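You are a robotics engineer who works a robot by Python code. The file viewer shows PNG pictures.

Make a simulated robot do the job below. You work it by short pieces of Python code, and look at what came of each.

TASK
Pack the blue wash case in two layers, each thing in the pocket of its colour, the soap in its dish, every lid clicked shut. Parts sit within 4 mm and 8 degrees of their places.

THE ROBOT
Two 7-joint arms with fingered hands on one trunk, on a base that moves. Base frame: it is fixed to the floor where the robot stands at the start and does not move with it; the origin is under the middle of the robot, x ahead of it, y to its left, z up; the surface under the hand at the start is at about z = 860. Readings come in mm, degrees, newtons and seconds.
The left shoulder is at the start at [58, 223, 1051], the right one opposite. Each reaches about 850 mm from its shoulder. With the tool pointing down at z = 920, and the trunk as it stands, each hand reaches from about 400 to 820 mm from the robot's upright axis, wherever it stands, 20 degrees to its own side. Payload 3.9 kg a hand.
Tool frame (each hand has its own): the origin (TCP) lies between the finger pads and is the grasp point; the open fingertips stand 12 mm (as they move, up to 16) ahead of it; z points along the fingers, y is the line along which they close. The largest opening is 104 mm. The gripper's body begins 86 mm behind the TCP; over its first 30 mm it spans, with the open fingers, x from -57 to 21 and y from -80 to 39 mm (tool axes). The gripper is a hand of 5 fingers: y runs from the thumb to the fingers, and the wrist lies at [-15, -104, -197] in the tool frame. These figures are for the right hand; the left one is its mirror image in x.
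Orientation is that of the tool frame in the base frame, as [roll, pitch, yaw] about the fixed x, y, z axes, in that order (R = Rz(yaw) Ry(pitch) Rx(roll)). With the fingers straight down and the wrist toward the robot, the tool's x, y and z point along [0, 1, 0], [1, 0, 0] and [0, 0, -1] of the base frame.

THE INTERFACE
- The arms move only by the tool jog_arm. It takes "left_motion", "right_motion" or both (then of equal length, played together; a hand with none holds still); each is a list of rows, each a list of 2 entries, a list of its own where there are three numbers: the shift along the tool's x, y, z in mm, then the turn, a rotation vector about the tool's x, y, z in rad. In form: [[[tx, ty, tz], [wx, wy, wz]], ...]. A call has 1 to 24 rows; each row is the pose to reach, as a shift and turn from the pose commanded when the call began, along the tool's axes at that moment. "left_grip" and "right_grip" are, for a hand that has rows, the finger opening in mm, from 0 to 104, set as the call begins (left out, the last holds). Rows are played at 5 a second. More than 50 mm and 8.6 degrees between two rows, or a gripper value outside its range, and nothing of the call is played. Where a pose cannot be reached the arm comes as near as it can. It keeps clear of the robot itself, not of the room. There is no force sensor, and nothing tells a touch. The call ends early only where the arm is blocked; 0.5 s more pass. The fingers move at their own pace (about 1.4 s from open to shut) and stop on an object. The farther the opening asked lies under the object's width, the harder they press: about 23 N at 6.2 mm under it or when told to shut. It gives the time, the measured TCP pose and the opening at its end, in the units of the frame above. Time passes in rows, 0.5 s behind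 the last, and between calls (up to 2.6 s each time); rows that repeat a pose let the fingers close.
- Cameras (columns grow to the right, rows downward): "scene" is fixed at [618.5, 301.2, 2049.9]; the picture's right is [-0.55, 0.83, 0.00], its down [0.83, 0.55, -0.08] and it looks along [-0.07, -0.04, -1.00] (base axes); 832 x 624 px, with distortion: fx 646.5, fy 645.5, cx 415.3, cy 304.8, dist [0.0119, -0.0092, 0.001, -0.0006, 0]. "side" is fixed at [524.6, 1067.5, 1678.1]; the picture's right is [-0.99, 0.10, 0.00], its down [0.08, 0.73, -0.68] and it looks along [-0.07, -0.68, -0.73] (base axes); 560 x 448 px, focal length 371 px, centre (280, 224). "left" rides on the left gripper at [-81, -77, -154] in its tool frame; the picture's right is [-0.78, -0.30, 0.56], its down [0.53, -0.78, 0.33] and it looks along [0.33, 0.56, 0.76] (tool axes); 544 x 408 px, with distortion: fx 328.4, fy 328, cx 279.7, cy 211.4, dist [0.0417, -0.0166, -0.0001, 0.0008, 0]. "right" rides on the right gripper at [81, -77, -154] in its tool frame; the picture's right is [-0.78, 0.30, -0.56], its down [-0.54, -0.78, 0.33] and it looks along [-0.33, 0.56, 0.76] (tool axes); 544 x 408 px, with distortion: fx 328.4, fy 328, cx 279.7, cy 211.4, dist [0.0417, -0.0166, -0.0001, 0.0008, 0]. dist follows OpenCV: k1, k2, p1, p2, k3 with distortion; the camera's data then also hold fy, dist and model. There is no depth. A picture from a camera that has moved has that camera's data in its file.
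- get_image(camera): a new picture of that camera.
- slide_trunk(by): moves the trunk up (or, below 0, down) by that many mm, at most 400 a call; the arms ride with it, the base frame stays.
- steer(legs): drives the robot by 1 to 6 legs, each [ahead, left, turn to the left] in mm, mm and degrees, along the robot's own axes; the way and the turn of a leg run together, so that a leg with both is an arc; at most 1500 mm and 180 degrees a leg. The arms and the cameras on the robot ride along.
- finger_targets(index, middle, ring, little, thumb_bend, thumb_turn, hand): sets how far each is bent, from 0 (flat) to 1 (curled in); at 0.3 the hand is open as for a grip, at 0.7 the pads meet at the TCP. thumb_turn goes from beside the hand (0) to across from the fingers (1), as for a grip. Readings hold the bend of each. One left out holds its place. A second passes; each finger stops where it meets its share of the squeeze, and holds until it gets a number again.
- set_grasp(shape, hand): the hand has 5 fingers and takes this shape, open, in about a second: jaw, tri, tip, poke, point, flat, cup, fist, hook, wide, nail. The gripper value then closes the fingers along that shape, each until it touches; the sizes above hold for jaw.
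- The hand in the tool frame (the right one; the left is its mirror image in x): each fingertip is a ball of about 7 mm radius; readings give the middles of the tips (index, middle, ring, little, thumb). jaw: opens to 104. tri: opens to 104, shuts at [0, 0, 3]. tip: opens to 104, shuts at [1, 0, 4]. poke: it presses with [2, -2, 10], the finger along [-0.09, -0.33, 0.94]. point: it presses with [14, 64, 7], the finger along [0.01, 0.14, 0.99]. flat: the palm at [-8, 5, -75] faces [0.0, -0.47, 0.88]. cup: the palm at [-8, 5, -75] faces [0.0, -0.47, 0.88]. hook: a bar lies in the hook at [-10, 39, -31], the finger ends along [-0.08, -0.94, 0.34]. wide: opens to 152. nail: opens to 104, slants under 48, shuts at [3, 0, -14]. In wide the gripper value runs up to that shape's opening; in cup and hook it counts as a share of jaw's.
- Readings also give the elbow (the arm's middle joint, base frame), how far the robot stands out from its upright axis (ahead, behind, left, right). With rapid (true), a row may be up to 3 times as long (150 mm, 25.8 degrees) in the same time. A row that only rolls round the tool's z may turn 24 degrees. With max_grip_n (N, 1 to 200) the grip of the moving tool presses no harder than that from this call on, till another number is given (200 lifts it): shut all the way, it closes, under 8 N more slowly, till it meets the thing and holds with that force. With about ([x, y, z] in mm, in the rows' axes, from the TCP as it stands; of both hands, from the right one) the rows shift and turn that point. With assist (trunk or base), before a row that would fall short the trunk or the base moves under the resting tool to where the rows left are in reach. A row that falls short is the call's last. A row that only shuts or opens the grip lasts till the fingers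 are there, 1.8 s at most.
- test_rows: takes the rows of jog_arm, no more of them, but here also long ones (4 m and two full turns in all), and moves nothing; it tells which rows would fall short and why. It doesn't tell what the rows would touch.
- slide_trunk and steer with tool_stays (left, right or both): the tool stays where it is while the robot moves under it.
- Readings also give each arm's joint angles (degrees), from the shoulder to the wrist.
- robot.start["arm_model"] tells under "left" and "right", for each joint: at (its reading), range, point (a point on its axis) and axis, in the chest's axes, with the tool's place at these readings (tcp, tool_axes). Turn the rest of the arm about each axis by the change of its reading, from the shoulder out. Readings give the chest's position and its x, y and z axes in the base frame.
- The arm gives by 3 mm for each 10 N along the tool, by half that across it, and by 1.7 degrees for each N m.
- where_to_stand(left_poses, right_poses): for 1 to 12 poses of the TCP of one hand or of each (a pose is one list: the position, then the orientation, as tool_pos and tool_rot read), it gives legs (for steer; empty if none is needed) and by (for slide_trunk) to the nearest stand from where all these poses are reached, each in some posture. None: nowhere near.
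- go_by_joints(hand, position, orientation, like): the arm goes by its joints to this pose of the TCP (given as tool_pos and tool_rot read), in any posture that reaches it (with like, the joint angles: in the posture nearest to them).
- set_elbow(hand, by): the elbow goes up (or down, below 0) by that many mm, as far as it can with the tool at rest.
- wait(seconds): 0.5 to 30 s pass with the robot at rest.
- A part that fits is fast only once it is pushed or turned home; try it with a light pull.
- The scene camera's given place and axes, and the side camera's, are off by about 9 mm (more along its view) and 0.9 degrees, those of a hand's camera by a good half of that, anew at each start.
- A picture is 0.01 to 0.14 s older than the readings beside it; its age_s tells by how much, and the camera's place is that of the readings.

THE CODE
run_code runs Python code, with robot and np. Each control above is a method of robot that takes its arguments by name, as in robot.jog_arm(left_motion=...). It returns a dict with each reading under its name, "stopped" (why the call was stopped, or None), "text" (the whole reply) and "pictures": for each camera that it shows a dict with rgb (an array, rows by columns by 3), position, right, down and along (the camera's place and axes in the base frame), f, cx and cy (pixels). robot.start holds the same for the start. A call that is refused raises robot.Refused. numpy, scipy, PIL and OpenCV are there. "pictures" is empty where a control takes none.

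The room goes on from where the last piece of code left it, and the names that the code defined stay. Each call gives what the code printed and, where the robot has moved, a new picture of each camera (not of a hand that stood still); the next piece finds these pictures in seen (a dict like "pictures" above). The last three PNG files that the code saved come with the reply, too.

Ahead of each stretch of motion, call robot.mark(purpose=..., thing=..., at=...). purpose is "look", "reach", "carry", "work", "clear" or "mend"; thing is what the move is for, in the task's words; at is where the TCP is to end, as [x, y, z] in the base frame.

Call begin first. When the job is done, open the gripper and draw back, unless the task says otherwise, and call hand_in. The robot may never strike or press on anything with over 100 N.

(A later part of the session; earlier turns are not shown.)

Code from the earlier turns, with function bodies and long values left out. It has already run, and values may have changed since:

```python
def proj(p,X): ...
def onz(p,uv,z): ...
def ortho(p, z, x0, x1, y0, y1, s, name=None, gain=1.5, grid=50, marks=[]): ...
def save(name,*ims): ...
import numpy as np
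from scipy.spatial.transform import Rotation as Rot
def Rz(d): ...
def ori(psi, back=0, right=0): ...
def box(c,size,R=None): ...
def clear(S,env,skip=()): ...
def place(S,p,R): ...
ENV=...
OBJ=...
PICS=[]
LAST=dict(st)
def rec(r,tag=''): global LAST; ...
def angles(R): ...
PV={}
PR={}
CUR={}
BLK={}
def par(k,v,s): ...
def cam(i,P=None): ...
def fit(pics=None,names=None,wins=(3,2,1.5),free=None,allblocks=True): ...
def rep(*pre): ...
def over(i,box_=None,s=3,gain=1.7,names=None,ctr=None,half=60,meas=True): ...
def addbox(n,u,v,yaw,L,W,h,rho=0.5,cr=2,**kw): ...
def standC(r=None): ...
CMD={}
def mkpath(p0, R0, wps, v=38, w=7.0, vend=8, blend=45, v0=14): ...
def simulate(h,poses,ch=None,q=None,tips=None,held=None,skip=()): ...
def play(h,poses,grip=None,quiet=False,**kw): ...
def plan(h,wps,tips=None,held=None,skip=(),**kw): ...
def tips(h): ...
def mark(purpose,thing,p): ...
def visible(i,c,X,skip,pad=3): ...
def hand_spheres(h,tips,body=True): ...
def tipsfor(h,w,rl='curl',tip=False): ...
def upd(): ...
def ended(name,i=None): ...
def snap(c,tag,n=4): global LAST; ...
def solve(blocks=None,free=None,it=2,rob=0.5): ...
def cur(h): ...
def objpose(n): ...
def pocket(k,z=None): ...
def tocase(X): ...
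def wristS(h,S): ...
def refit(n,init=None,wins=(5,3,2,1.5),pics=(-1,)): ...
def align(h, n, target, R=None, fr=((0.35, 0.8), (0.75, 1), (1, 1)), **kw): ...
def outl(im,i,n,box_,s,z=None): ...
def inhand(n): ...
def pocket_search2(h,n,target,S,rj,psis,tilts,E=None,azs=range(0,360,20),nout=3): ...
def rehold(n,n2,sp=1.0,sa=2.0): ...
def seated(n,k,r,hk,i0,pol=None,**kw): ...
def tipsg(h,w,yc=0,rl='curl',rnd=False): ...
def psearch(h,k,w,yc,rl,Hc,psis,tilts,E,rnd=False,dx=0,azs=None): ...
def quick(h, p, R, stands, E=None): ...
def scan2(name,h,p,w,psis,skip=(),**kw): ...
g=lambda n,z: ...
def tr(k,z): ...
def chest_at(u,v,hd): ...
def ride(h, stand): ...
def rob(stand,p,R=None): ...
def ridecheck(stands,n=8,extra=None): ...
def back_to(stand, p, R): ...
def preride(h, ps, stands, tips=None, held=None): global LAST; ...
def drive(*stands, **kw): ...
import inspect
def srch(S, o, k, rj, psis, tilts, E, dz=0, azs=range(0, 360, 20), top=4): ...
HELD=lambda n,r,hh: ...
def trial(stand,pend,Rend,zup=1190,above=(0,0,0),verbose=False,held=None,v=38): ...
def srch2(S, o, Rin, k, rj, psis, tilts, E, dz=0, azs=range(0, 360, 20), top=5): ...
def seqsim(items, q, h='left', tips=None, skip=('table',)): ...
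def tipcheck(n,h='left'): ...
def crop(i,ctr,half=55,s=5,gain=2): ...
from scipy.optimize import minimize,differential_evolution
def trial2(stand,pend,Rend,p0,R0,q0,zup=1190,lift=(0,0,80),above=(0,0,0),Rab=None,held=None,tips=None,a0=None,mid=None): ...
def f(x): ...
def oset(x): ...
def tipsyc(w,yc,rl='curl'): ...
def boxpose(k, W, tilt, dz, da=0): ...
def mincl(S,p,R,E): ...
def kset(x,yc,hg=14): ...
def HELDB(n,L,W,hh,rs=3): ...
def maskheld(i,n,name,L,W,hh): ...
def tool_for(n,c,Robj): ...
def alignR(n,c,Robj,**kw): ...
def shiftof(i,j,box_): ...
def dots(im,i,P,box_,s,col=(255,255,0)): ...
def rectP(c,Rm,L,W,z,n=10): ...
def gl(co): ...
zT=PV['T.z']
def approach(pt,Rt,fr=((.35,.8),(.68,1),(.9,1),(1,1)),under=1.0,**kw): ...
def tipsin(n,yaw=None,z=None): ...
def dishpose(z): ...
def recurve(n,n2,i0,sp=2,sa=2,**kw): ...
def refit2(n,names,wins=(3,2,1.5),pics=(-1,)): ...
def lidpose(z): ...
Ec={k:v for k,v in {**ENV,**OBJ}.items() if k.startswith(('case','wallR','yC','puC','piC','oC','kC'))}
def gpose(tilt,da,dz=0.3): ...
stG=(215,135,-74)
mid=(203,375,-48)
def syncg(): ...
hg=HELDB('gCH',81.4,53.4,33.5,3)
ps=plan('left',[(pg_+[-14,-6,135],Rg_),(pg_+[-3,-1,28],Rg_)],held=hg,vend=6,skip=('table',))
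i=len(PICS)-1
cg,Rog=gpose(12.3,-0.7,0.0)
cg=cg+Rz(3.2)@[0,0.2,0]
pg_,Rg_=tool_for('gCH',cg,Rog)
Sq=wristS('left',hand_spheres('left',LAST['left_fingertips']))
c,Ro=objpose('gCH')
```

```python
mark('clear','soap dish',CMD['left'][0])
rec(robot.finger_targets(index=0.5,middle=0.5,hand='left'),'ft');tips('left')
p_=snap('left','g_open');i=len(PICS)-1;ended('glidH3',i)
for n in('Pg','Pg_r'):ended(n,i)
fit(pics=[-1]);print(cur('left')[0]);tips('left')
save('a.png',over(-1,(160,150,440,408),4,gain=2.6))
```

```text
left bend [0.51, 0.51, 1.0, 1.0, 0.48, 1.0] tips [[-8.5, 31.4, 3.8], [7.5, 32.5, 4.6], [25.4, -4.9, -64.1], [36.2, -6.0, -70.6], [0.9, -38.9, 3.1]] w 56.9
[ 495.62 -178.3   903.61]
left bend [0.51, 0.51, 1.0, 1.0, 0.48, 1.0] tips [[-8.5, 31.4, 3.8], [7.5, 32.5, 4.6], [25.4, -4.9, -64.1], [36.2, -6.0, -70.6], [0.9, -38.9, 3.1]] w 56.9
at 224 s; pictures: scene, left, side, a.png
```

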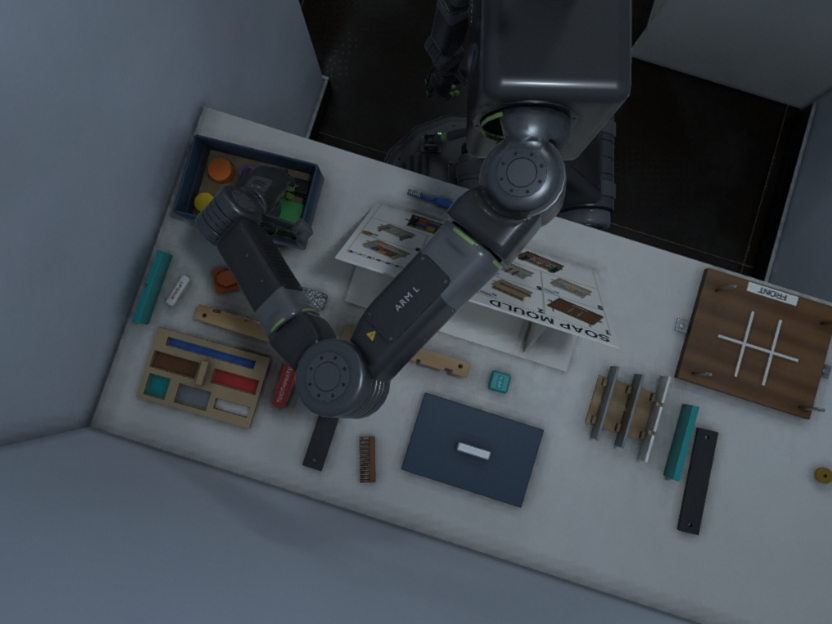

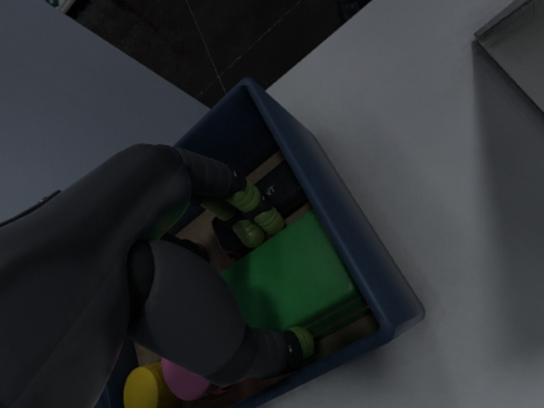

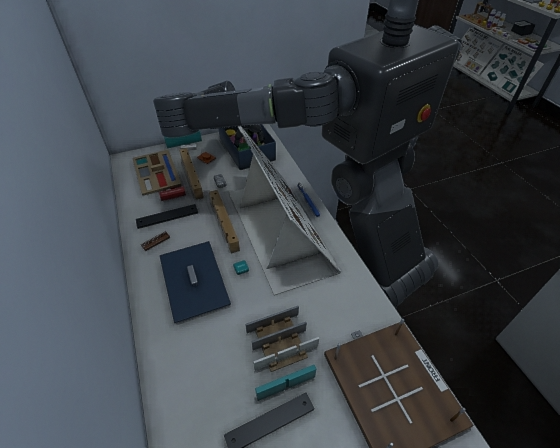

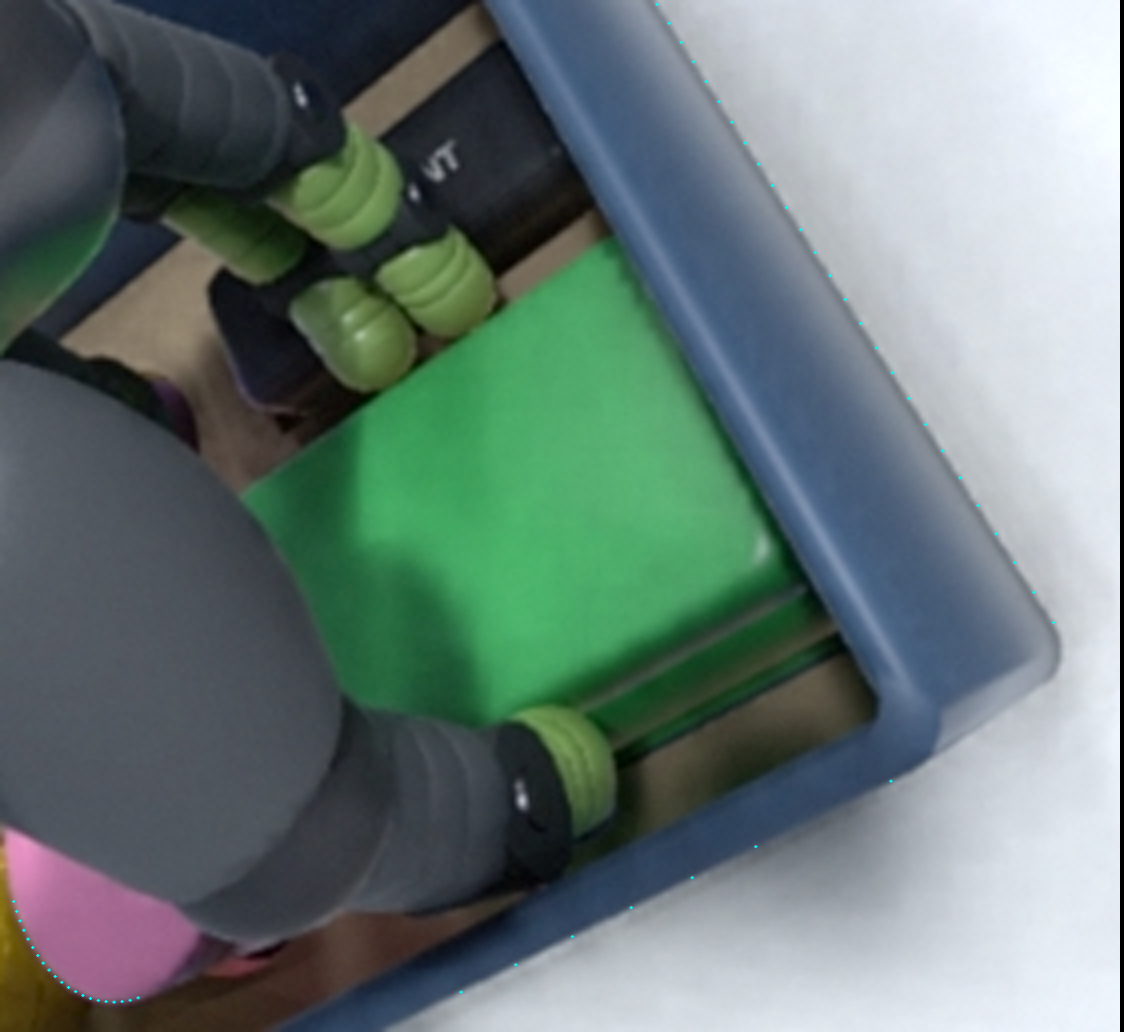

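```python
rep('tr','Qbrush','Qpaste','Qcomb','Qbalm','Qpumice','Qfloss','paste','floss','clid')
for k in('trayh','balm','pumice','comb','brush','paste','floss','clidh'):print(k,OBJ[k][1].round(1),(OBJ[k][2]*2).round(1),round(np.degrees(np.arctan2(OBJ[k][3][1,0],OBJ[k][3][0,0])),1))
for k in('bar1','bar2','tealR','blk1','tile','board_base'):print(k,ENV[k][1].round(1),(ENV[k][2]*2).round(1),round(np.degrees(np.arctan2(ENV[k][3][1,0],ENV[k][3][0,0])),1))
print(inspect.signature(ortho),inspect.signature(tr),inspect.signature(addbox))
save('a.png',over(83,(200,160,380,380),5,gain=2.6,names=[]),over(82,(215,100,360,260),6,gain=2.2,names=[]))
save('b.png',over(97,(120,230,400,500),4,gain=2,names=[]))
```

```text
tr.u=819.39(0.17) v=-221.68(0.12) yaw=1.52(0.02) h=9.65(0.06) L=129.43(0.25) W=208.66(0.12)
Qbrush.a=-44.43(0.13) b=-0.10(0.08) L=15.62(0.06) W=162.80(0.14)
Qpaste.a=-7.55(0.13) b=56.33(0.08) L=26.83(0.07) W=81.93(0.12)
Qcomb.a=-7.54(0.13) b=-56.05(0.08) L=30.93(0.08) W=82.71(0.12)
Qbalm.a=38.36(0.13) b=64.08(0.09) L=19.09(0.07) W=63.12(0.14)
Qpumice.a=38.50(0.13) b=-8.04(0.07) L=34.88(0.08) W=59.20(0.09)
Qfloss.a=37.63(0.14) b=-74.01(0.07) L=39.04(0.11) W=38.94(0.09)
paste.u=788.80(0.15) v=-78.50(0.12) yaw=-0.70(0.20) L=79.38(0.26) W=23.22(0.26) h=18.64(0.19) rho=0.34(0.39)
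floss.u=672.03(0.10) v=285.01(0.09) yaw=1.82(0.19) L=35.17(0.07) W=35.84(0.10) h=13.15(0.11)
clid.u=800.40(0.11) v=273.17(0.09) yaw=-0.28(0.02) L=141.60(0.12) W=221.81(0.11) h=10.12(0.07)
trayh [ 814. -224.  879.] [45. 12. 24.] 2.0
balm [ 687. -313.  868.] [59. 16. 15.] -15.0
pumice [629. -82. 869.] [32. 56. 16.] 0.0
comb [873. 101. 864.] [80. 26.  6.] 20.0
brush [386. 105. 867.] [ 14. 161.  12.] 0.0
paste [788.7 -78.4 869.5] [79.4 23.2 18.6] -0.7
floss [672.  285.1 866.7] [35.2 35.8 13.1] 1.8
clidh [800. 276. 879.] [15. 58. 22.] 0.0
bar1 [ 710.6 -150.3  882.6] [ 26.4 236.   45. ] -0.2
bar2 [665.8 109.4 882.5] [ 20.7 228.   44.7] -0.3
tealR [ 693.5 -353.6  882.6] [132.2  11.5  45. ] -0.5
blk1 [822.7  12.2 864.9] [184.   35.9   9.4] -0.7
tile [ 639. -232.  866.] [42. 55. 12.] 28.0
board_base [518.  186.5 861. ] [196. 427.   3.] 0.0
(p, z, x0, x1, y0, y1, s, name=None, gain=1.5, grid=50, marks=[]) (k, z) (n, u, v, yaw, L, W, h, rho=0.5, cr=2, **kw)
at 224 s; pictures: a.png, b.png
```

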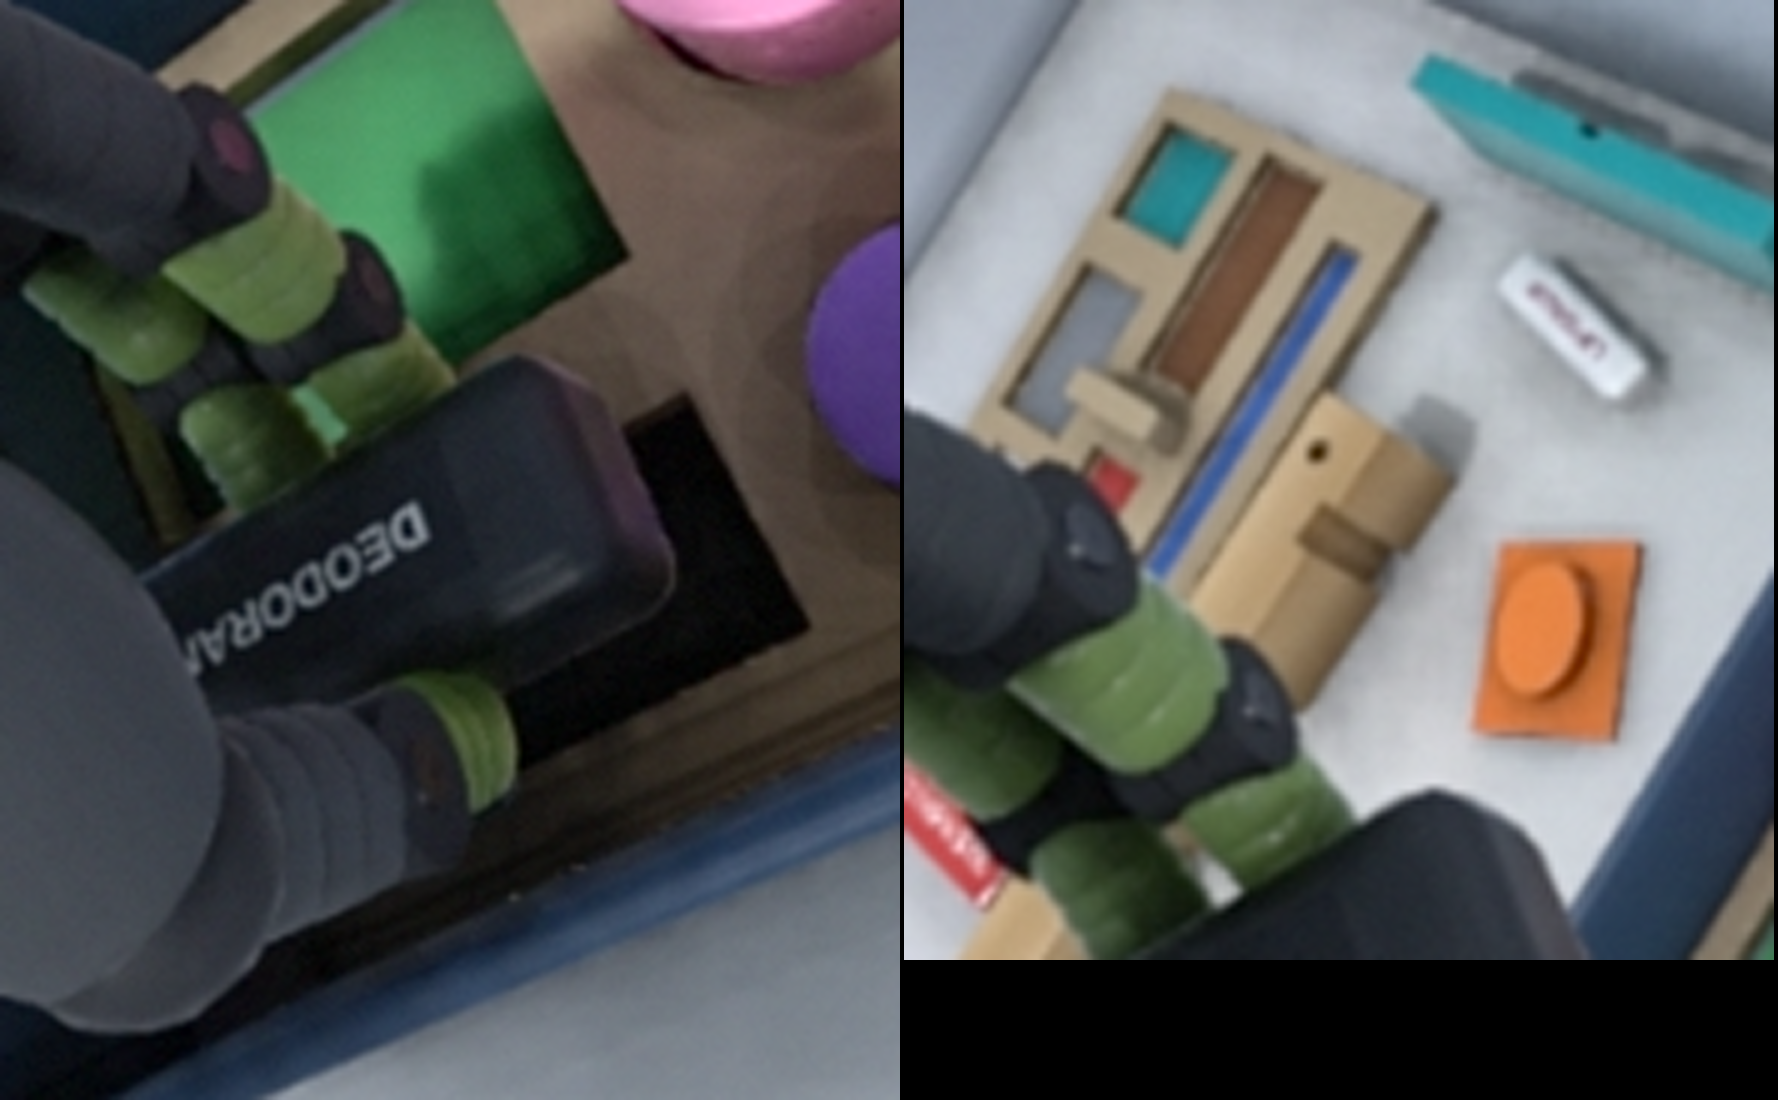

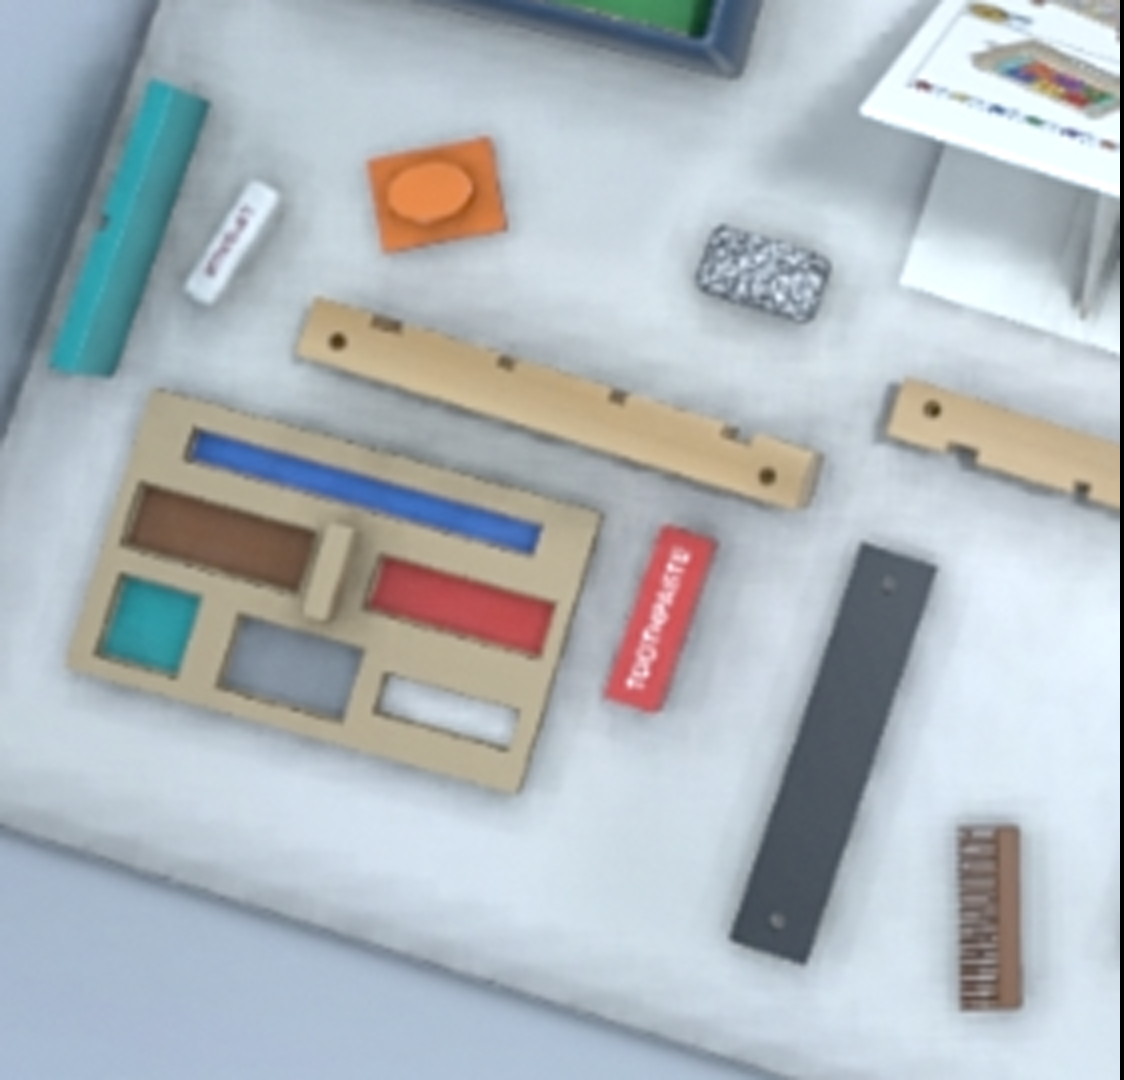

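```python
def views(ctr,maxd=480,cams=('left','right')):
    out=[]
    for k in range(len(PICS)):
        if PICS[k]['cam'] not in cams:continue
        c_=cam(k);d=np.array(ctr)-c_['position']
        if d@c_['along']<60 or np.linalg.norm(d)>maxd:continue
        q=proj(c_,np.array(ctr,float))[0];H_,W_=c_['rgb'].shape[:2]
        if 15<q[0]<W_-15 and 15<q[1]<H_-15 and visible(k,c_['position'],np.array([ctr],float),('balm','pumice','comb','brush','floss','paste','tray','trayh'))[0]:out.append((k,round(np.linalg.norm(d)),round(np.degrees(np.arccos(-d[2]/np.linalg.norm(d))))))
    return out
for n in('balm','pumice','comb','brush','floss','trayh'):print(n,views(OBJ[n][1]+[0,0,8]))
def tile(ks,ctr,half_mm=45,size=420,gain=2.0,names=()):
    ims=[]
    for k in ks:
        c_=cam(k);hp_=int(half_mm*c_['f']/((np.array(ctr)-c_['position'])@c_['along']));hp_=min(max(hp_,10),150);ims.append(over(k,None,size/(2*hp_),gain=gain,names=None if names is None else list(names),ctr=np.array(ctr,float),half=hp_))
    return ims
```

```text
balm [(17, 363, 48), (18, 251, 42), (19, 244, 43), (20, 238, 45), (21, 237, 45), (22, 246, 43), (25, 363, 50), (37, 357, 62), (38, 348, 63), (39, 342, 66), (41, 415, 54)]
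pumice [(17, 242, 8), (34, 378, 44), (50, 313, 51)]
comb [(13, 312, 43), (15, 229, 44), (69, 458, 66), (70, 458, 66)]
brush [(4, 394, 12)]
floss [(53, 464, 10), (64, 262, 42), (65, 262, 42), (66, 266, 49), (67, 260, 51), (68, 260, 51), (69, 247, 41), (70, 246, 41), (81, 474, 8)]
trayh [(18, 321, 57), (22, 316, 58), (37, 450, 69), (38, 443, 71), (50, 457, 66), (51, 447, 68), (52, 447, 70), (71, 471, 24)]
at 224 s; pictures: none, as the robot has not moved
```

```python
save('a.png',*tile([18,21,57,82],OBJ['balm'][1],45,440))
save('b.png',*tile([17,50,51,52],OBJ['pumice'][1],45,440))
save('c.png',*tile([13,15,81],OBJ['comb'][1],55,440),*tile([4],OBJ['brush'][1],95,440))
```

```text
at 224 s; pictures: a.png, b.png, c.png
```

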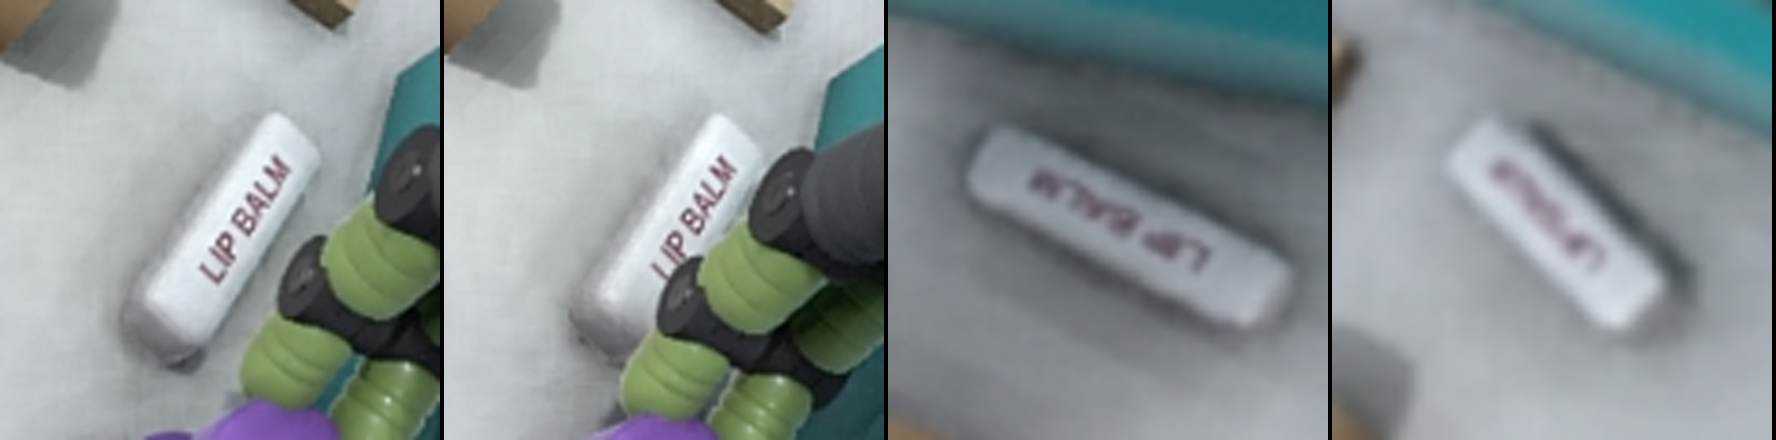

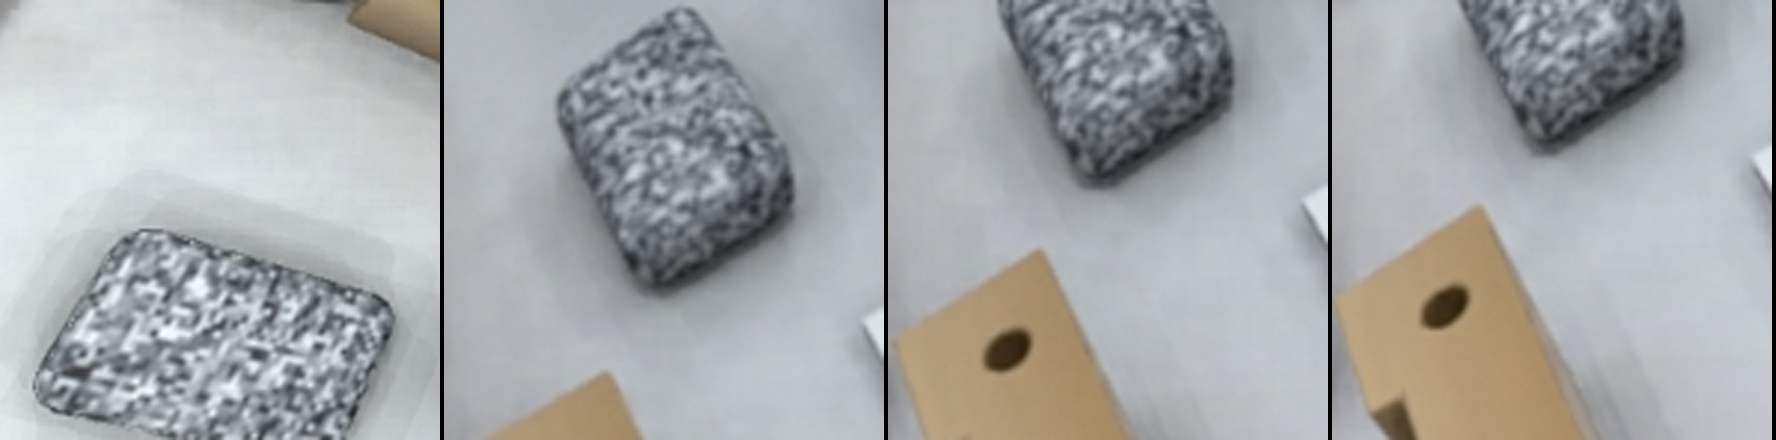

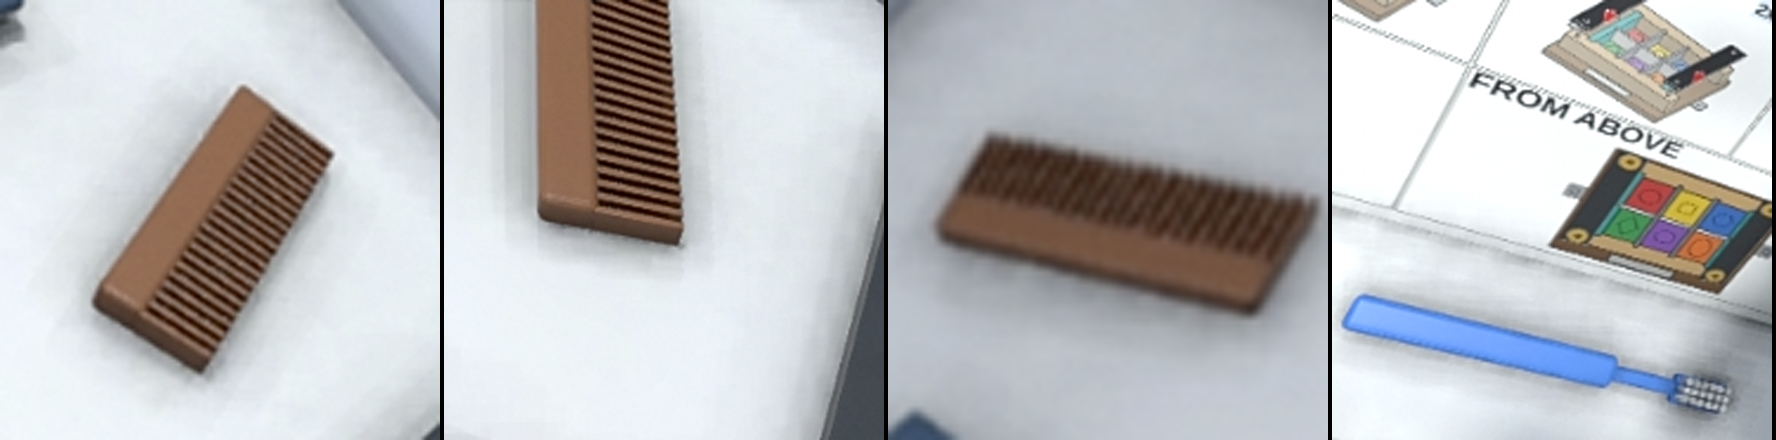

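```python
def newbox(n,u,v,yaw,L,W,h,rho,cr,sdL=.6,**kw):
    CUR[n]=dict(u=par(n+'.u',u,4),v=par(n+'.v',v,4),yaw=par(n+'.yaw',yaw,4),L=par(n+'.L',L,sdL),W=par(n+'.W',W,sdL),z0='T.z',z1=('T.z',par(n+'.h',h,3)),rho=rho,cr=cr,own=(n,),**kw)
for k in(17,):
    c_=cam(k);print(onz(c_,proj(c_,OBJ['pumice'][1])[0],zT+8))
sc_=cam(97);f4=lambda x,y,z:onz(sc_,np.array([(x+.5)/4-.5+120,(y+.5)/4-.5+230]),zT+z)[0].round(1)
print('pumice',f4(763,273,15),f4(722,228,15),f4(830,255,15),'balm',f4(232,242,15),'comb',f4(990,917,8))
newbox('pumice',629,-82,-3,31,55,16,4,5,lw=1.0,sig=.5,pol=(-1,-1,-1))
newbox('balm',687,-313,-15,59,15,15,3,3,lw=1.0,sig=.4)
newbox('comb',873,101,20,78.7,27,8,.5,1,lw=.3,sig=.3,pol=(-.3,-1,-1))
scn=[k for k in range(len(PICS)) if PICS[k]['cam']=='scene' and k>40]
fr_=lambda n:(lambda k:k.startswith(n+'.'))
fit(pics=scn,names=['pumice'],wins=(4,3,2),free=fr_('pumice'),allblocks=False);fit(pics=scn+[17,50,51,52,53,57,75],names=['pumice'],wins=(3,2,1.5),free=fr_('pumice'),allblocks=False)
fit(pics=scn+[13,15,81],names=['comb'],wins=(5,3,2,1.5),free=fr_('comb'),allblocks=False)
CUR['balm']['mode']='topfar';CUR['balm']['pol']=(1,1,1)
fit(pics=scn+[17,18,19,21,57,75,82,85],names=['balm'],wins=(4,3,2,1.5),free=fr_('balm'),allblocks=False)
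rep('pumice','comb','balm')
P_=lambda n:np.array([PV[n+'.u'],PV[n+'.v'],zT+8])
save('a.png',*tile([18,21,57,82],P_('balm'),45,440,names=['balm']))
save('b.png',*tile([17,50],P_('pumice'),45,440,names=['pumice']),*tile([13,81],P_('comb'),55,440,names=['comb']))
```

```text
[[629.   -82.12 868.13]]
pumice [628.9 -82.  875.1] [ 615.  -105.8  875.1] [612.3 -55.9 875.1] balm [ 685.6 -312.3  875.1] comb [871.1 100.5 868.1]
pumice.u=628.91(0.08) v=-82.77(0.14) yaw=0.04(0.30) L=32.33(0.17) W=56.08(0.25) h=17.01(0.43)
comb.u=871.92(0.10) v=100.26(0.05) yaw=18.55(0.11) L=79.22(0.19) W=27.35(0.09) h=9.02(0.34)
balm.u=685.23(0.33) v=-313.47(0.17) yaw=-13.57(0.21) L=58.98(0.60) W=14.89(0.29) h=15.81(0.17)
at 224 s; pictures: a.png, b.png
```

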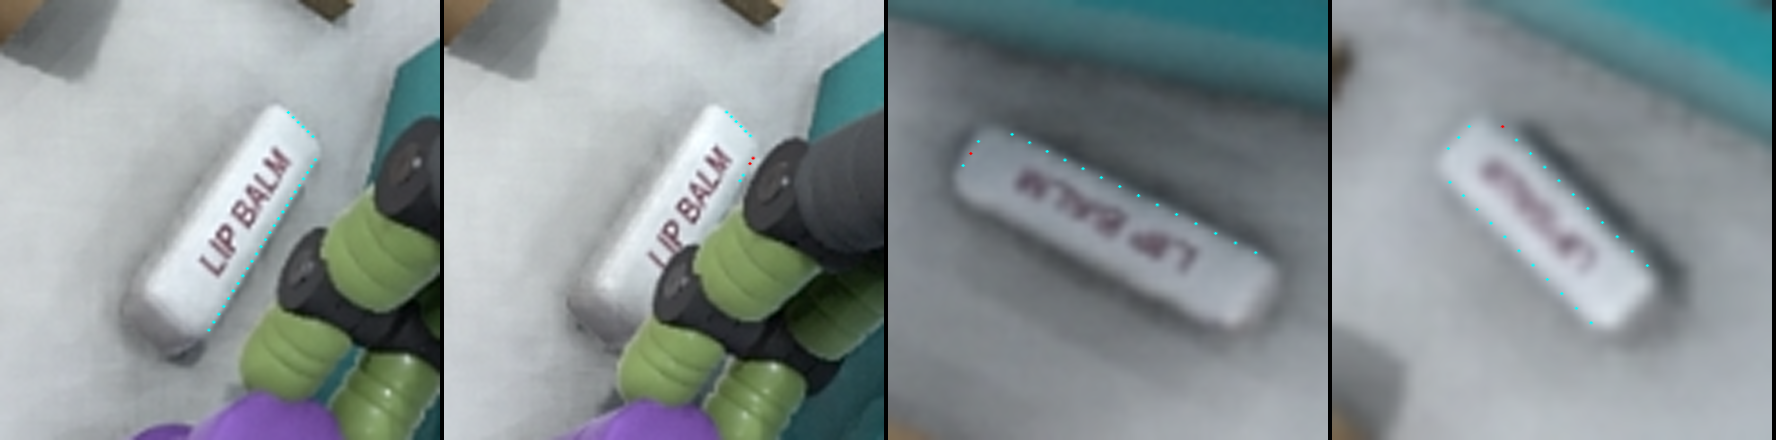

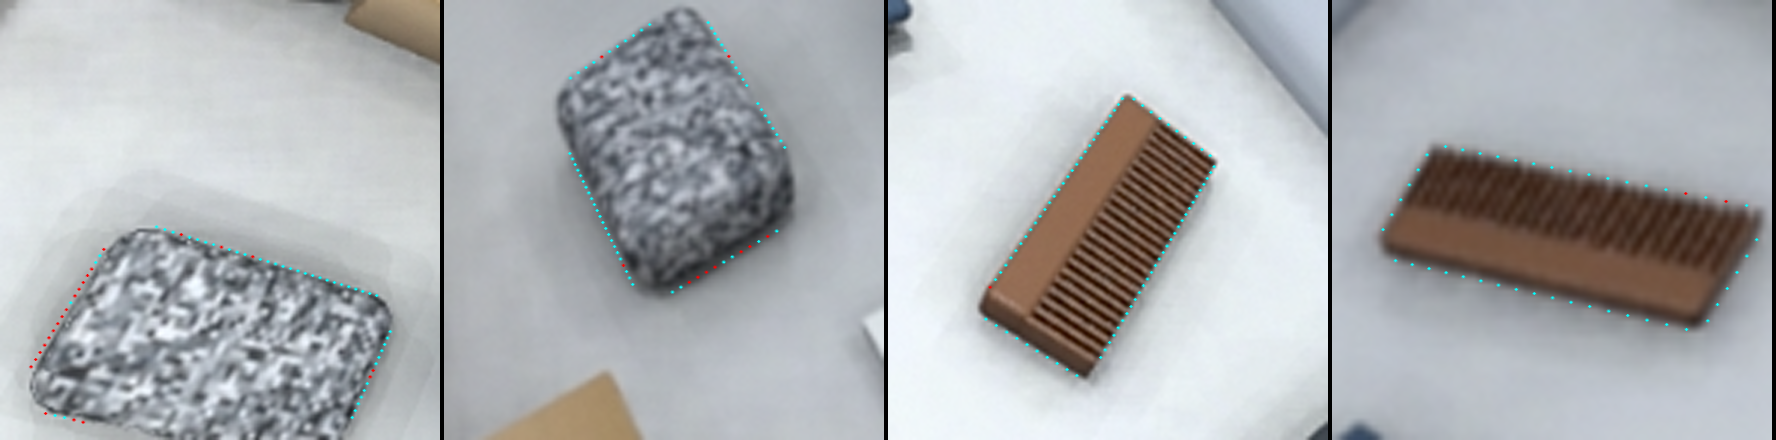

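```python
upd();zT=PV['T.z'];OBJ['gC']=box(pocket('g',zT+5.2+16.7),[53.3,81.3,33.4],Rz(PV['case.yaw']));OBJ['tray']=box([PV['tr.u'],PV['tr.v'],zT+4.8],[129.4,208.7,9.6],Rz(PV['tr.yaw']))
EE={**ENV,**OBJ}
def hcl(p,R,w,skip): return clear(place(wristS('left',hand_spheres('left',tipsfor('left',w))),p,R),EE,('table',)+tuple(skip))
def at(n,hg,R,dx=0): return np.array([PV[n+'.u'],PV[n+'.v'],zT+hg])-R@[-dx,-.8,3.7]
def atp(k,hg,R,dx=0,dz=0): return tr(k,zT+3.7+hg+dz)-R@[-dx,-.8,3.7]
for nm,psi,b,rt,w in(('pumice',0,0,0,42),('pumice',0,0,8,42),('pumice',0,-8,6,42),('pumice',180,0,0,42),('pumice',-90,0,-10,66),('pumice',-90,0,-15,66),('balm',-103.6,0,0,24),('balm',-103.6,8,0,24),('balm',-103.6,14,0,24),('balm',-103.6,20,0,24),('comb',-71.5,0,0,37),('floss',-88,0,0,45),('floss',-88,0,-8,45),('floss',-178,0,0,45)):
    R=ori(psi,b,rt);print(nm,psi,b,rt,[hcl(at(nm,11,R,dx),R,w,(nm,)) for dx in((0,-12) if nm=='balm' else(0,))])
for k,psi,b,rt,w in(('pumice',1.5,0,0,40),('pumice',1.5,0,8,40),('pumice',-88.5,0,-10,64),('pumice',-88.5,0,0,64),('balm',1.5,0,0,22),('balm',1.5,10,0,22),('comb',1.5,0,0,35),('comb',181.5,-5,0,35),('floss',-88.5,0,0,43),('floss',-88.5,0,-8,43),('floss',1.5,0,0,43),('brush',1.5,0,0,20),('brush',181.5,0,0,20)):
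    R=ori(psi,b,rt);print('  place',k,psi,b,rt,[hcl(atp(k,11,R,dx,3),R,w,('tray',)*0+('pumice','balm')) for dx in((0,30,-30) if k=='brush' else(0,))])
```

```text
pumice 0 0 0 [(-9.2, 'board', 64)]
pumice 0 0 8 [(12.0, 'bar1', 13)]
pumice 0 -8 6 [(5.0, 'bar1', 13)]
pumice 180 0 0 [(20.4, 'bar1', 41)]
pumice -90 0 -10 [(10.4, 'board', 61)]
pumice -90 0 -15 [(7.4, 'bar1', 30)]
balm -103.6 0 0 [(-13.4, 'tealR', 14), (-11.8, 'tealR', 14)]
balm -103.6 8 0 [(-10.5, 'tealR', 14), (-7.8, 'tealR', 14)]
balm -103.6 14 0 [(-6.6, 'tealR', 14), (-4.2, 'tealR', 14)]
balm -103.6 20 0 [(-7.1, 'bar1', 41), (-0.1, 'tealR', 15)]
comb -71.5 0 0 [(25.2, 'clid', 43)]
floss -88 0 0 [(6.3, 'bar2', 13)]
floss -88 0 -8 [(8.8, 'bar2', 13)]
floss -178 0 0 [(15.7, 'bar2', 31)]
  place pumice 1.5 0 0 [(-8.0, 'trayh', 44)]
  place pumice 1.5 0 8 [(-7.7, 'trayh', 45)]
  place pumice -88.5 0 -10 [(-0.4, 'tray', 17)]
  place pumice -88.5 0 0 [(0.9, 'tray', 8)]
  place balm 1.5 0 0 [(0.9, 'tray', 8)]
  place balm 1.5 10 0 [(-2.3, 'tray', 45)]
  place comb 1.5 0 0 [(-0.1, 'wallR', 61)]
  place comb 181.5 -5 0 [(-1.3, 'tray', 8)]
  place floss -88.5 0 0 [(0.9, 'tray', 8)]
  place floss -88.5 0 -8 [(-0.1, 'tray', 17)]
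  place floss 1.5 0 0 [(-16.8, 'wallR', 61)]
  place brush 1.5 0 0 [(-6.7, 'trayh', 7), (0.9, 'tray', 8), (0.9, 'tray', 8)]
  place brush 181.5 0 0 [(-11.7, 'trayh', 44), (0.9, 'tray', 8), (0.9, 'tray', 8)]
at 224 s; pictures: none, as the robot has not moved
```

```python
for rt in(-8,-11,-14):
    R=ori(-13.6,0,rt);S_=wristS('left',hand_spheres('left',tipsfor('left',68)));p=at('balm',10.5,R);print(rt,[clear(place(S_,p,R),{k:EE[k]})[0::2] for k in('tealR','wallR','bar1','tile','tray','case_far')])
RP=ori(-90,0,-10);pP=at('pumice',11,RP);RP2=ori(-88.5,0,-7);pP2=atp('pumice',11,RP2,0,2)
RB=ori(-13.6,0,-11);pB=at('balm',10.5,RB);RB2=ori(-88.5,0,-7);pB2=atp('balm',10.5,RB2,0,3)
RC=ori(-71.5);pC=at('comb',8.3,RC,15);RC2=ori(1.5);pC2=atp('comb',8.3,RC2,15,6)
RF=ori(-88,0,-3);pF=at('floss',9,RF);RF2=ori(-88.5,0,-3);pF2=atp('floss',9,RF2,0,4)
def hop(pa_,Ra_,pb_,Rb_,z=935,via=(),**kw): return mkpath(pa_,Ra_,[(np.r_[pa_[:2],z],Ra_)]+list(via)+[(np.r_[pb_[:2],z],Rb_),(pb_,Rb_)],blend=30,**kw)
pc,Rc=cur('left');q0=np.array(LAST['left_joint angles'])
chain=[mkpath(pc,Rc,[(pc+[-10,0,110],Rc),(pP+[25,-25,110],ori(-110,0,-10)),(pP+[5,0,50],RP),(pP,RP)]),hop(pP,RP,pP2,RP2),hop(pP2,RP2,pB,RB),hop(pB,RB,pB2,RB2),hop(pB2,RB2,pC,RC,z=910),hop(pC,RC,pC2,RC2,z=920),hop(pC2,RC2,pF,RF,via=[(np.array([790,200,935.]),RF)]),hop(pF,RF,pF2,RF2,via=[(np.array([790,200,935.]),RF)])]
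for st_ in[tuple(standC()),(230,100,-60),(230,140,-60),(230,100,-45),(240,60,-60)]:
    o,q=seqsim([(st_,c_) for c_ in chain],q0,tips=tipsfor('left',55),skip=('table','pumice','balm','comb','floss','tray','case','gC','kC'));print(np.round(st_));[print('   ',x) for x in o]
```

```text
-8 [(9.5, 6), (12.0, 61), (-0.7, 31), (29.8, 44), (16.3, 15), (73.2, 43)]
-11 [(10.0, 8), (21.1, 61), (-3.9, 31), (29.3, 44), (15.8, 15), (73.5, 43)]
-14 [(10.1, 8), (30.4, 61), (-6.9, 31), (28.9, 44), (15.2, 15), (73.6, 59)]
Traceback (most recent call last):
  File "code180", line 11, in <module>
    o,q=seqsim([(st_,c_) for c_ in chain],q0,tips=tipsfor('left',55),skip=('table','pumice','balm','comb','floss','tray','case','gC','kC'));print(np.round(st_));[print('   ',x) for x in o]
        ~~~~~~^^^^^^^^^^^^^^^^^^^^^^^^^^^^^^^^^^^^^^^^^^^^^^^^^^^^^^^^^^^^^^^^^^^^^^^^^^^^^^^^^^^^^^^^^^^^^^^^^^^^^^^^^^^^^^^^^^^^^^^^^^^^^
  File "code103", line 9, in seqsim
    r=simulate(h,ps_,ch=chest_at(*st_),q=q,tips=tips,skip=skip);q=r[-1]['q'];f=lambda k:min((x[k][0],x[k][1]) for x in r)
TypeError: 'list' object is not callable
at 224 s; pictures: none, as the robot has not moved
```

```python
hops=chain;src=open('hand.py').read();exec(src[src.index('def chain'):src.index('def hand_spheres')])
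S_=hand_spheres('left',tipsfor('left',68));print(S_[18:36].round(0).tolist())
for st_ in[tuple(standC()),(230,100,-60),(230,140,-60),(230,100,-45),(240,60,-60)]:
    o,q=seqsim([(st_,c_) for c_ in hops],q0,tips=tipsfor('left',55),skip=('table','pumice','balm','comb','floss','tray','case','gC','kC'));print(np.round(st_));[print('   ',x) for x in o]
```

```text
[[28.0, 27.0, -79.0, 10.0], [28.0, 27.0, -68.0, 9.0], [27.0, 26.0, -58.0, 9.0], [27.0, 26.0, -47.0, 9.0], [27.0, 26.0, -36.0, 9.0], [26.0, 13.0, -36.0, 8.0], [26.0, -0.0, -36.0, 8.0], [25.0, -4.0, -45.0, 7.0], [25.0, -7.0, -54.0, 7.0], [46.0, 20.0, -79.0, 10.0], [45.0, 20.0, -70.0, 9.0], [44.0, 20.0, -61.0, 9.0], [42.0, 20.0, -53.0, 9.0], [41.0, 20.0, -44.0, 9.0], [40.0, 9.0, -44.0, 8.0], [38.0, -1.0, -44.0, 8.0], [37.0, -5.0, -52.0, 7.0], [36.0, -9.0, -60.0, 7.0]]
[215. 139. -74.]
    (np.float64(0.0), 22, (51.2, 'board'), -6.5, [70, 88, -112, 119, 48, -18, 41])
    (np.float64(0.0), 21, (15.3, 'wallB'), -9.0, [68, 62, -93, 50, 132, -40, -47])
    (np.float64(0.0), 28, (15.4, 'wallB'), -3.9, [81, 43, -113, 83, 44, -67, 127])
    (np.float64(0.0), 21, (17.8, 'wallB'), 9.3, [78, 74, -113, 65, 143, -32, -53])
    (np.float64(0.0), 19, (18.0, 'wallB'), 13.5, [94, 114, -128, 89, 122, -24, -48])
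    (np.float64(0.0), 23, (33.3, 'board'), 14.9, [68, 47, -87, 66, 44, -79, 106])
    (np.float64(0.0), 11, (36.6, 'board'), 5.1, [41, 121, -136, 113, 51, 37, 5])
    (np.float64(90.2), 4, (44.5, 'wallB'), 6.9, [-62, 128, 11, 77, 9, 8, 108])
[230 100 -60]
    (np.float64(0.0), 24, (45.8, 'board'), -6.5, [69, 75, -106, 117, 58, -23, 29])
    (np.float64(0.0), 23, (15.2, 'wallB'), -9.0, [70, 45, -90, 44, 123, -44, -46])
    (np.float64(0.0), 27, (15.3, 'wallB'), -3.9, [82, 27, -114, 80, 45, -66, 124])
    (np.float64(0.0), 19, (17.5, 'wallB'), 9.3, [76, 58, -106, 62, 134, -36, -48])
    (np.float64(0.0), 23, (17.6, 'wallB'), 13.5, [87, 96, -124, 89, 127, -21, -50])
    (np.float64(0.0), 26, (37.9, 'board'), 14.9, [75, 31, -99, 61, 48, -76, 105])
    (np.float64(0.0), 4, (21.6, 'board'), 5.1, [87, 140, -130, 114, 123, -39, -85])
    (np.float64(0.0), 5, (23.7, 'board'), 6.9, [72, 28, -88, 20, 123, -47, -53])
[230 140 -60]
    (np.float64(0.0), 29, (36.7, 'board'), -6.5, [71, 68, -105, 112, 60, -25, 31])
    (np.float64(0.0), 25, (15.6, 'wallB'), -9.0, [70, 34, -87, 27, 124, -49, -51])
    (np.float64(0.0), 23, (15.7, 'wallB'), -3.9, [84, 19, -120, 68, 53, -61, 122])
    (np.float64(0.0), 15, (17.4, 'wallB'), 9.3, [75, 51, -103, 54, 133, -38, -47])
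    (np.float64(0.0), 26, (17.5, 'wallB'), 13.5, [84, 91, -121, 88, 120, -19, -40])
    (np.float64(0.0), 28, (29.5, 'board'), 14.9, [77, 21, -102, 46, 54, -72, 101])
    (np.float64(0.0), 7, (33.7, 'board'), 5.1, [90, 137, -131, 118, 115, -35, -73])
    (np.float64(16.5), 8, (18.5, 'board'), 6.9, [74, 22, -102, 13, 137, -44, -55])
[230 100 -45]
    (np.float64(0.0), 35, (20.7, 'board'), -6.5, [74, 54, -106, 106, 74, -27, 14])
    (np.float64(15.1), 13, (12.2, 'board'), -9.0, [73, 15, -93, 15, 130, -51, -59])
    (np.float64(12.4), 6, (17.7, 'board'), -3.9, [92, -3, -140, 61, 69, -46, 123])
    (np.float64(0.0), 2, (18.2, 'wallB'), 9.3, [74, 30, -98, 36, 131, -48, -55])
    (np.float64(0.0), 33, (18.4, 'wallB'), 13.5, [77, 74, -109, 79, 123, -26, -45])
    (np.float64(0.0), 25, (-3.0, 'board'), 14.9, [77, 2, -108, 31, 59, -65, 92])
    (np.float64(0.0), 12, (8.7, 'board'), 5.1, [104, 123, -135, 113, 108, -45, -68])
    (np.float64(42.3), 9, (15.5, 'board'), 6.9, [76, 11, -115, 16, 155, -40, -64])
[240  60 -60]
    (np.float64(0.0), 18, (51.9, 'board'), -6.5, [68, 81, -108, 122, 52, -22, 32])
    (np.float64(0.0), 17, (15.1, 'wallB'), -9.0, [70, 54, -93, 58, 122, -39, -42])
    (np.float64(0.0), 31, (15.1, 'wallB'), -3.9, [78, 34, -108, 90, 38, -73, 126])
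    (np.float64(0.0), 23, (17.4, 'wallB'), 9.3, [78, 65, -110, 71, 133, -33, -48])
    (np.float64(0.0), 20, (17.5, 'wallB'), 13.5, [91, 103, -127, 90, 127, -24, -55])
    (np.float64(0.0), 24, (39.2, 'board'), 14.9, [73, 38, -96, 74, 44, -80, 109])
    (np.float64(0.0), 2, (15.0, 'board'), 5.1, [82, 142, -130, 110, 134, -40, -98])
    (np.float64(0.0), 2, (20.5, 'board'), 6.9, [67, 42, -80, 46, 107, -43, -38])
at 224 s; pictures: none, as the robot has not moved
```

```python
for k in(0,1):
    r=simulate('left',hops[k],tips=tipsfor('left',66),skip=('table','pumice','tray','case','gC','kC'),q=None if k==0 else qq);qq=r[-1]['q'];print([x['hand'] for x in r])
Eb={k:EE[k] for k in('tealR','wallR','bar1','tile')};print(ENV['bar1'][1][1]-ENV['bar1'][2][1],ENV['tealR'][1][1]+ENV['tealR'][2][1]);rep('bar1','tealR')
for tipsh in(False,True):
    S_=wristS('left',hand_spheres('left',tipsfor('left',66,tip=tipsh)))
    for dps,bm in((0.1,0.1),(4,3),(8,4)):
        fb=lambda x:-mincl(S_,at('balm',10.5,ori(*x[:3]),x[3]),ori(*x[:3]),Eb)
        r=differential_evolution(fb,[(-13.6-dps,-13.6+dps),(-bm,bm),(-12,0),(-1.5,1.5)],seed=1,maxiter=20,popsize=8,tol=.01,polish=False);R=ori(*r.x[:3])
        print(tipsh,r.x.round(1),[clear(place(S_,at('balm',10.5,R,r.x[3]),R),{k:Eb[k]})[0::2] for k in Eb])
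```

```text
[(39.2, 'board', 61), (43.3, 'board', 61), (53.5, 'board', 61), (61.1, 'board', 61), (56.9, 'board', 61), (45.2, 'board', 61), (35.6, 'board', 61), (28.6, 'board', 61), (24.8, 'board', 61), (24.3, 'board', 61), (26.5, 'board', 61), (29.9, 'board', 61), (34.8, 'board', 61), (31.5, 'board', 61), (15.4, 'board', 61), (-5.3, 'board', 61), (-6.5, 'board', 61), (1.3, 'board', 61), (7.1, 'board', 61), (10.4, 'board', 61)]
[(3.5, 'board', 61), (-9.0, 'board', 61), (-5.6, 'board', 61), (19.9, 'board', 61), (17.9, 'bar1', 17), (21.1, 'bar1', 8), (40.3, 'bar1', 8), (68.4, 'bar1', 8), (57.5, 'wallB', 60), (36.4, 'wallB', 60), (33.4, 'wallB', 60), (33.4, 'wallB', 60), (33.4, 'wallB', 60)]
-268.3160462756405 -347.853516769848
bar1.u=710.72(0.10) v=-150.32(0.10) yaw=-0.17(0.02) L=26.38(0.05) W=236.00(0.05) h=44.95(0.06)
tealR.u=693.56(0.14) v=-353.62(0.13) yaw=-0.45(0.04) L=132.19(0.15) W=11.53(0.08) h=44.96(0.08)
False [-13.7  -0.   -5.4  -1.5] [(7.3, 6), (2.9, 61), (2.9, 32), (31.8, 44)]
False [-17.5   2.9  -2.6  -0.4] [(5.0, 5), (5.0, 61), (5.1, 33), (28.2, 44)]
False [-18.5   3.8  -1.3   1.4] [(5.5, 5), (5.7, 61), (5.4, 33), (26.1, 44)]
True [-13.7  -0.   -5.4  -1.5] [(12.1, 5), (2.9, 61), (2.9, 32), (31.8, 44)]
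True [-17.6   3.   -3.1  -1.4] [(8.7, 5), (5.5, 61), (5.2, 33), (29.0, 44)]
True [-21.1   3.1  -0.3   0.9] [(6.8, 5), (6.8, 61), (6.9, 33), (25.3, 44)]
at 224 s; pictures: none, as the robot has not moved
```

```python
p0,R0=CMD['left'];ps=[(p0+[-0.3,0,3],R0),(p0+[-0.8,0,8],R0),(p0+[-2,0,18],R0),(p0+[-5,-1,40],R0),(p0+[-8,-3,72],R0),(p0+[-6,-6,100],R0)]
print([x['hand'] for x in simulate('left',ps,skip=('gC','table'))])
mark('clear','soap dish',ps[-1][0])
play('left',ps);tips('left')
p_=snap('left','g_done');i=len(PICS)-1;cg=pocket('g',zT+5.2)
CUR['gS']=dict(fr=('6d',par('gS.u',cg[0],2),par('gS.v',cg[1],2),par('gS.z',cg[2],2),par('gS.rz',PV['case.yaw']+90,2),par('gS.rx',0,5),par('gS.ry',0,3)),u=0,v=0,L='glid.L',W='glid.W',z0=0,z1=('glid.h',22.0),rho='glid.rho',cr=4,mode='topfar',lw=.3,t=(i,1e9),own=('gC',))
fit(pics=[-1],wins=(4,3,2,1.5));rep('gS','case');print(cg)
save('a.png',over(-1,(200,150,500,408),4,gain=2.6))
```

```text
[(1.6, 'case_far', 43), (2.1, 'case_far', 43), (4.4, 'case_far', 43), (11.5, 'case_far', 45), (37.2, 'case_far', 45), (62.4, 'case_near', 17)]
left p [ 490.  -184.3 1003.1] ang [-177.4  -10.4    0.9] w 55.6 q [ 88  53 -95 108 107 -66 -53] elb [ 733.   50. 1251.] clr (77.0, 'board', 3)
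   lag [0.2  1.72 0.59] [ 0.14  0.26 -0.06]
left bend [0.5, 0.5, 1.0, 1.0, 0.49, 1.0] tips [[-5.9, 32.9, 3.7], [11.4, 33.2, 4.1], [25.4, -4.9, -64.1], [36.2, -6.0, -70.6], [-0.3, -36.9, 3.1]] w 55.6
gS.u=509.70(0.81) v=-177.80(0.99) z=865.04(1.80) rz=92.91(0.58) rx=-0.16(1.56) ry=-0.29(2.55)
case.u=483.84(0.10) v=-235.47(0.10) yaw=3.18(0.02) L=141.45(0.06) W=221.42(0.09) h=78.99(0.07) zi=14.43(0.07) zf=4.00(2.00)
[ 508.62 -178.1   865.38]
at 226 s; pictures: scene, left, side, a.png
```

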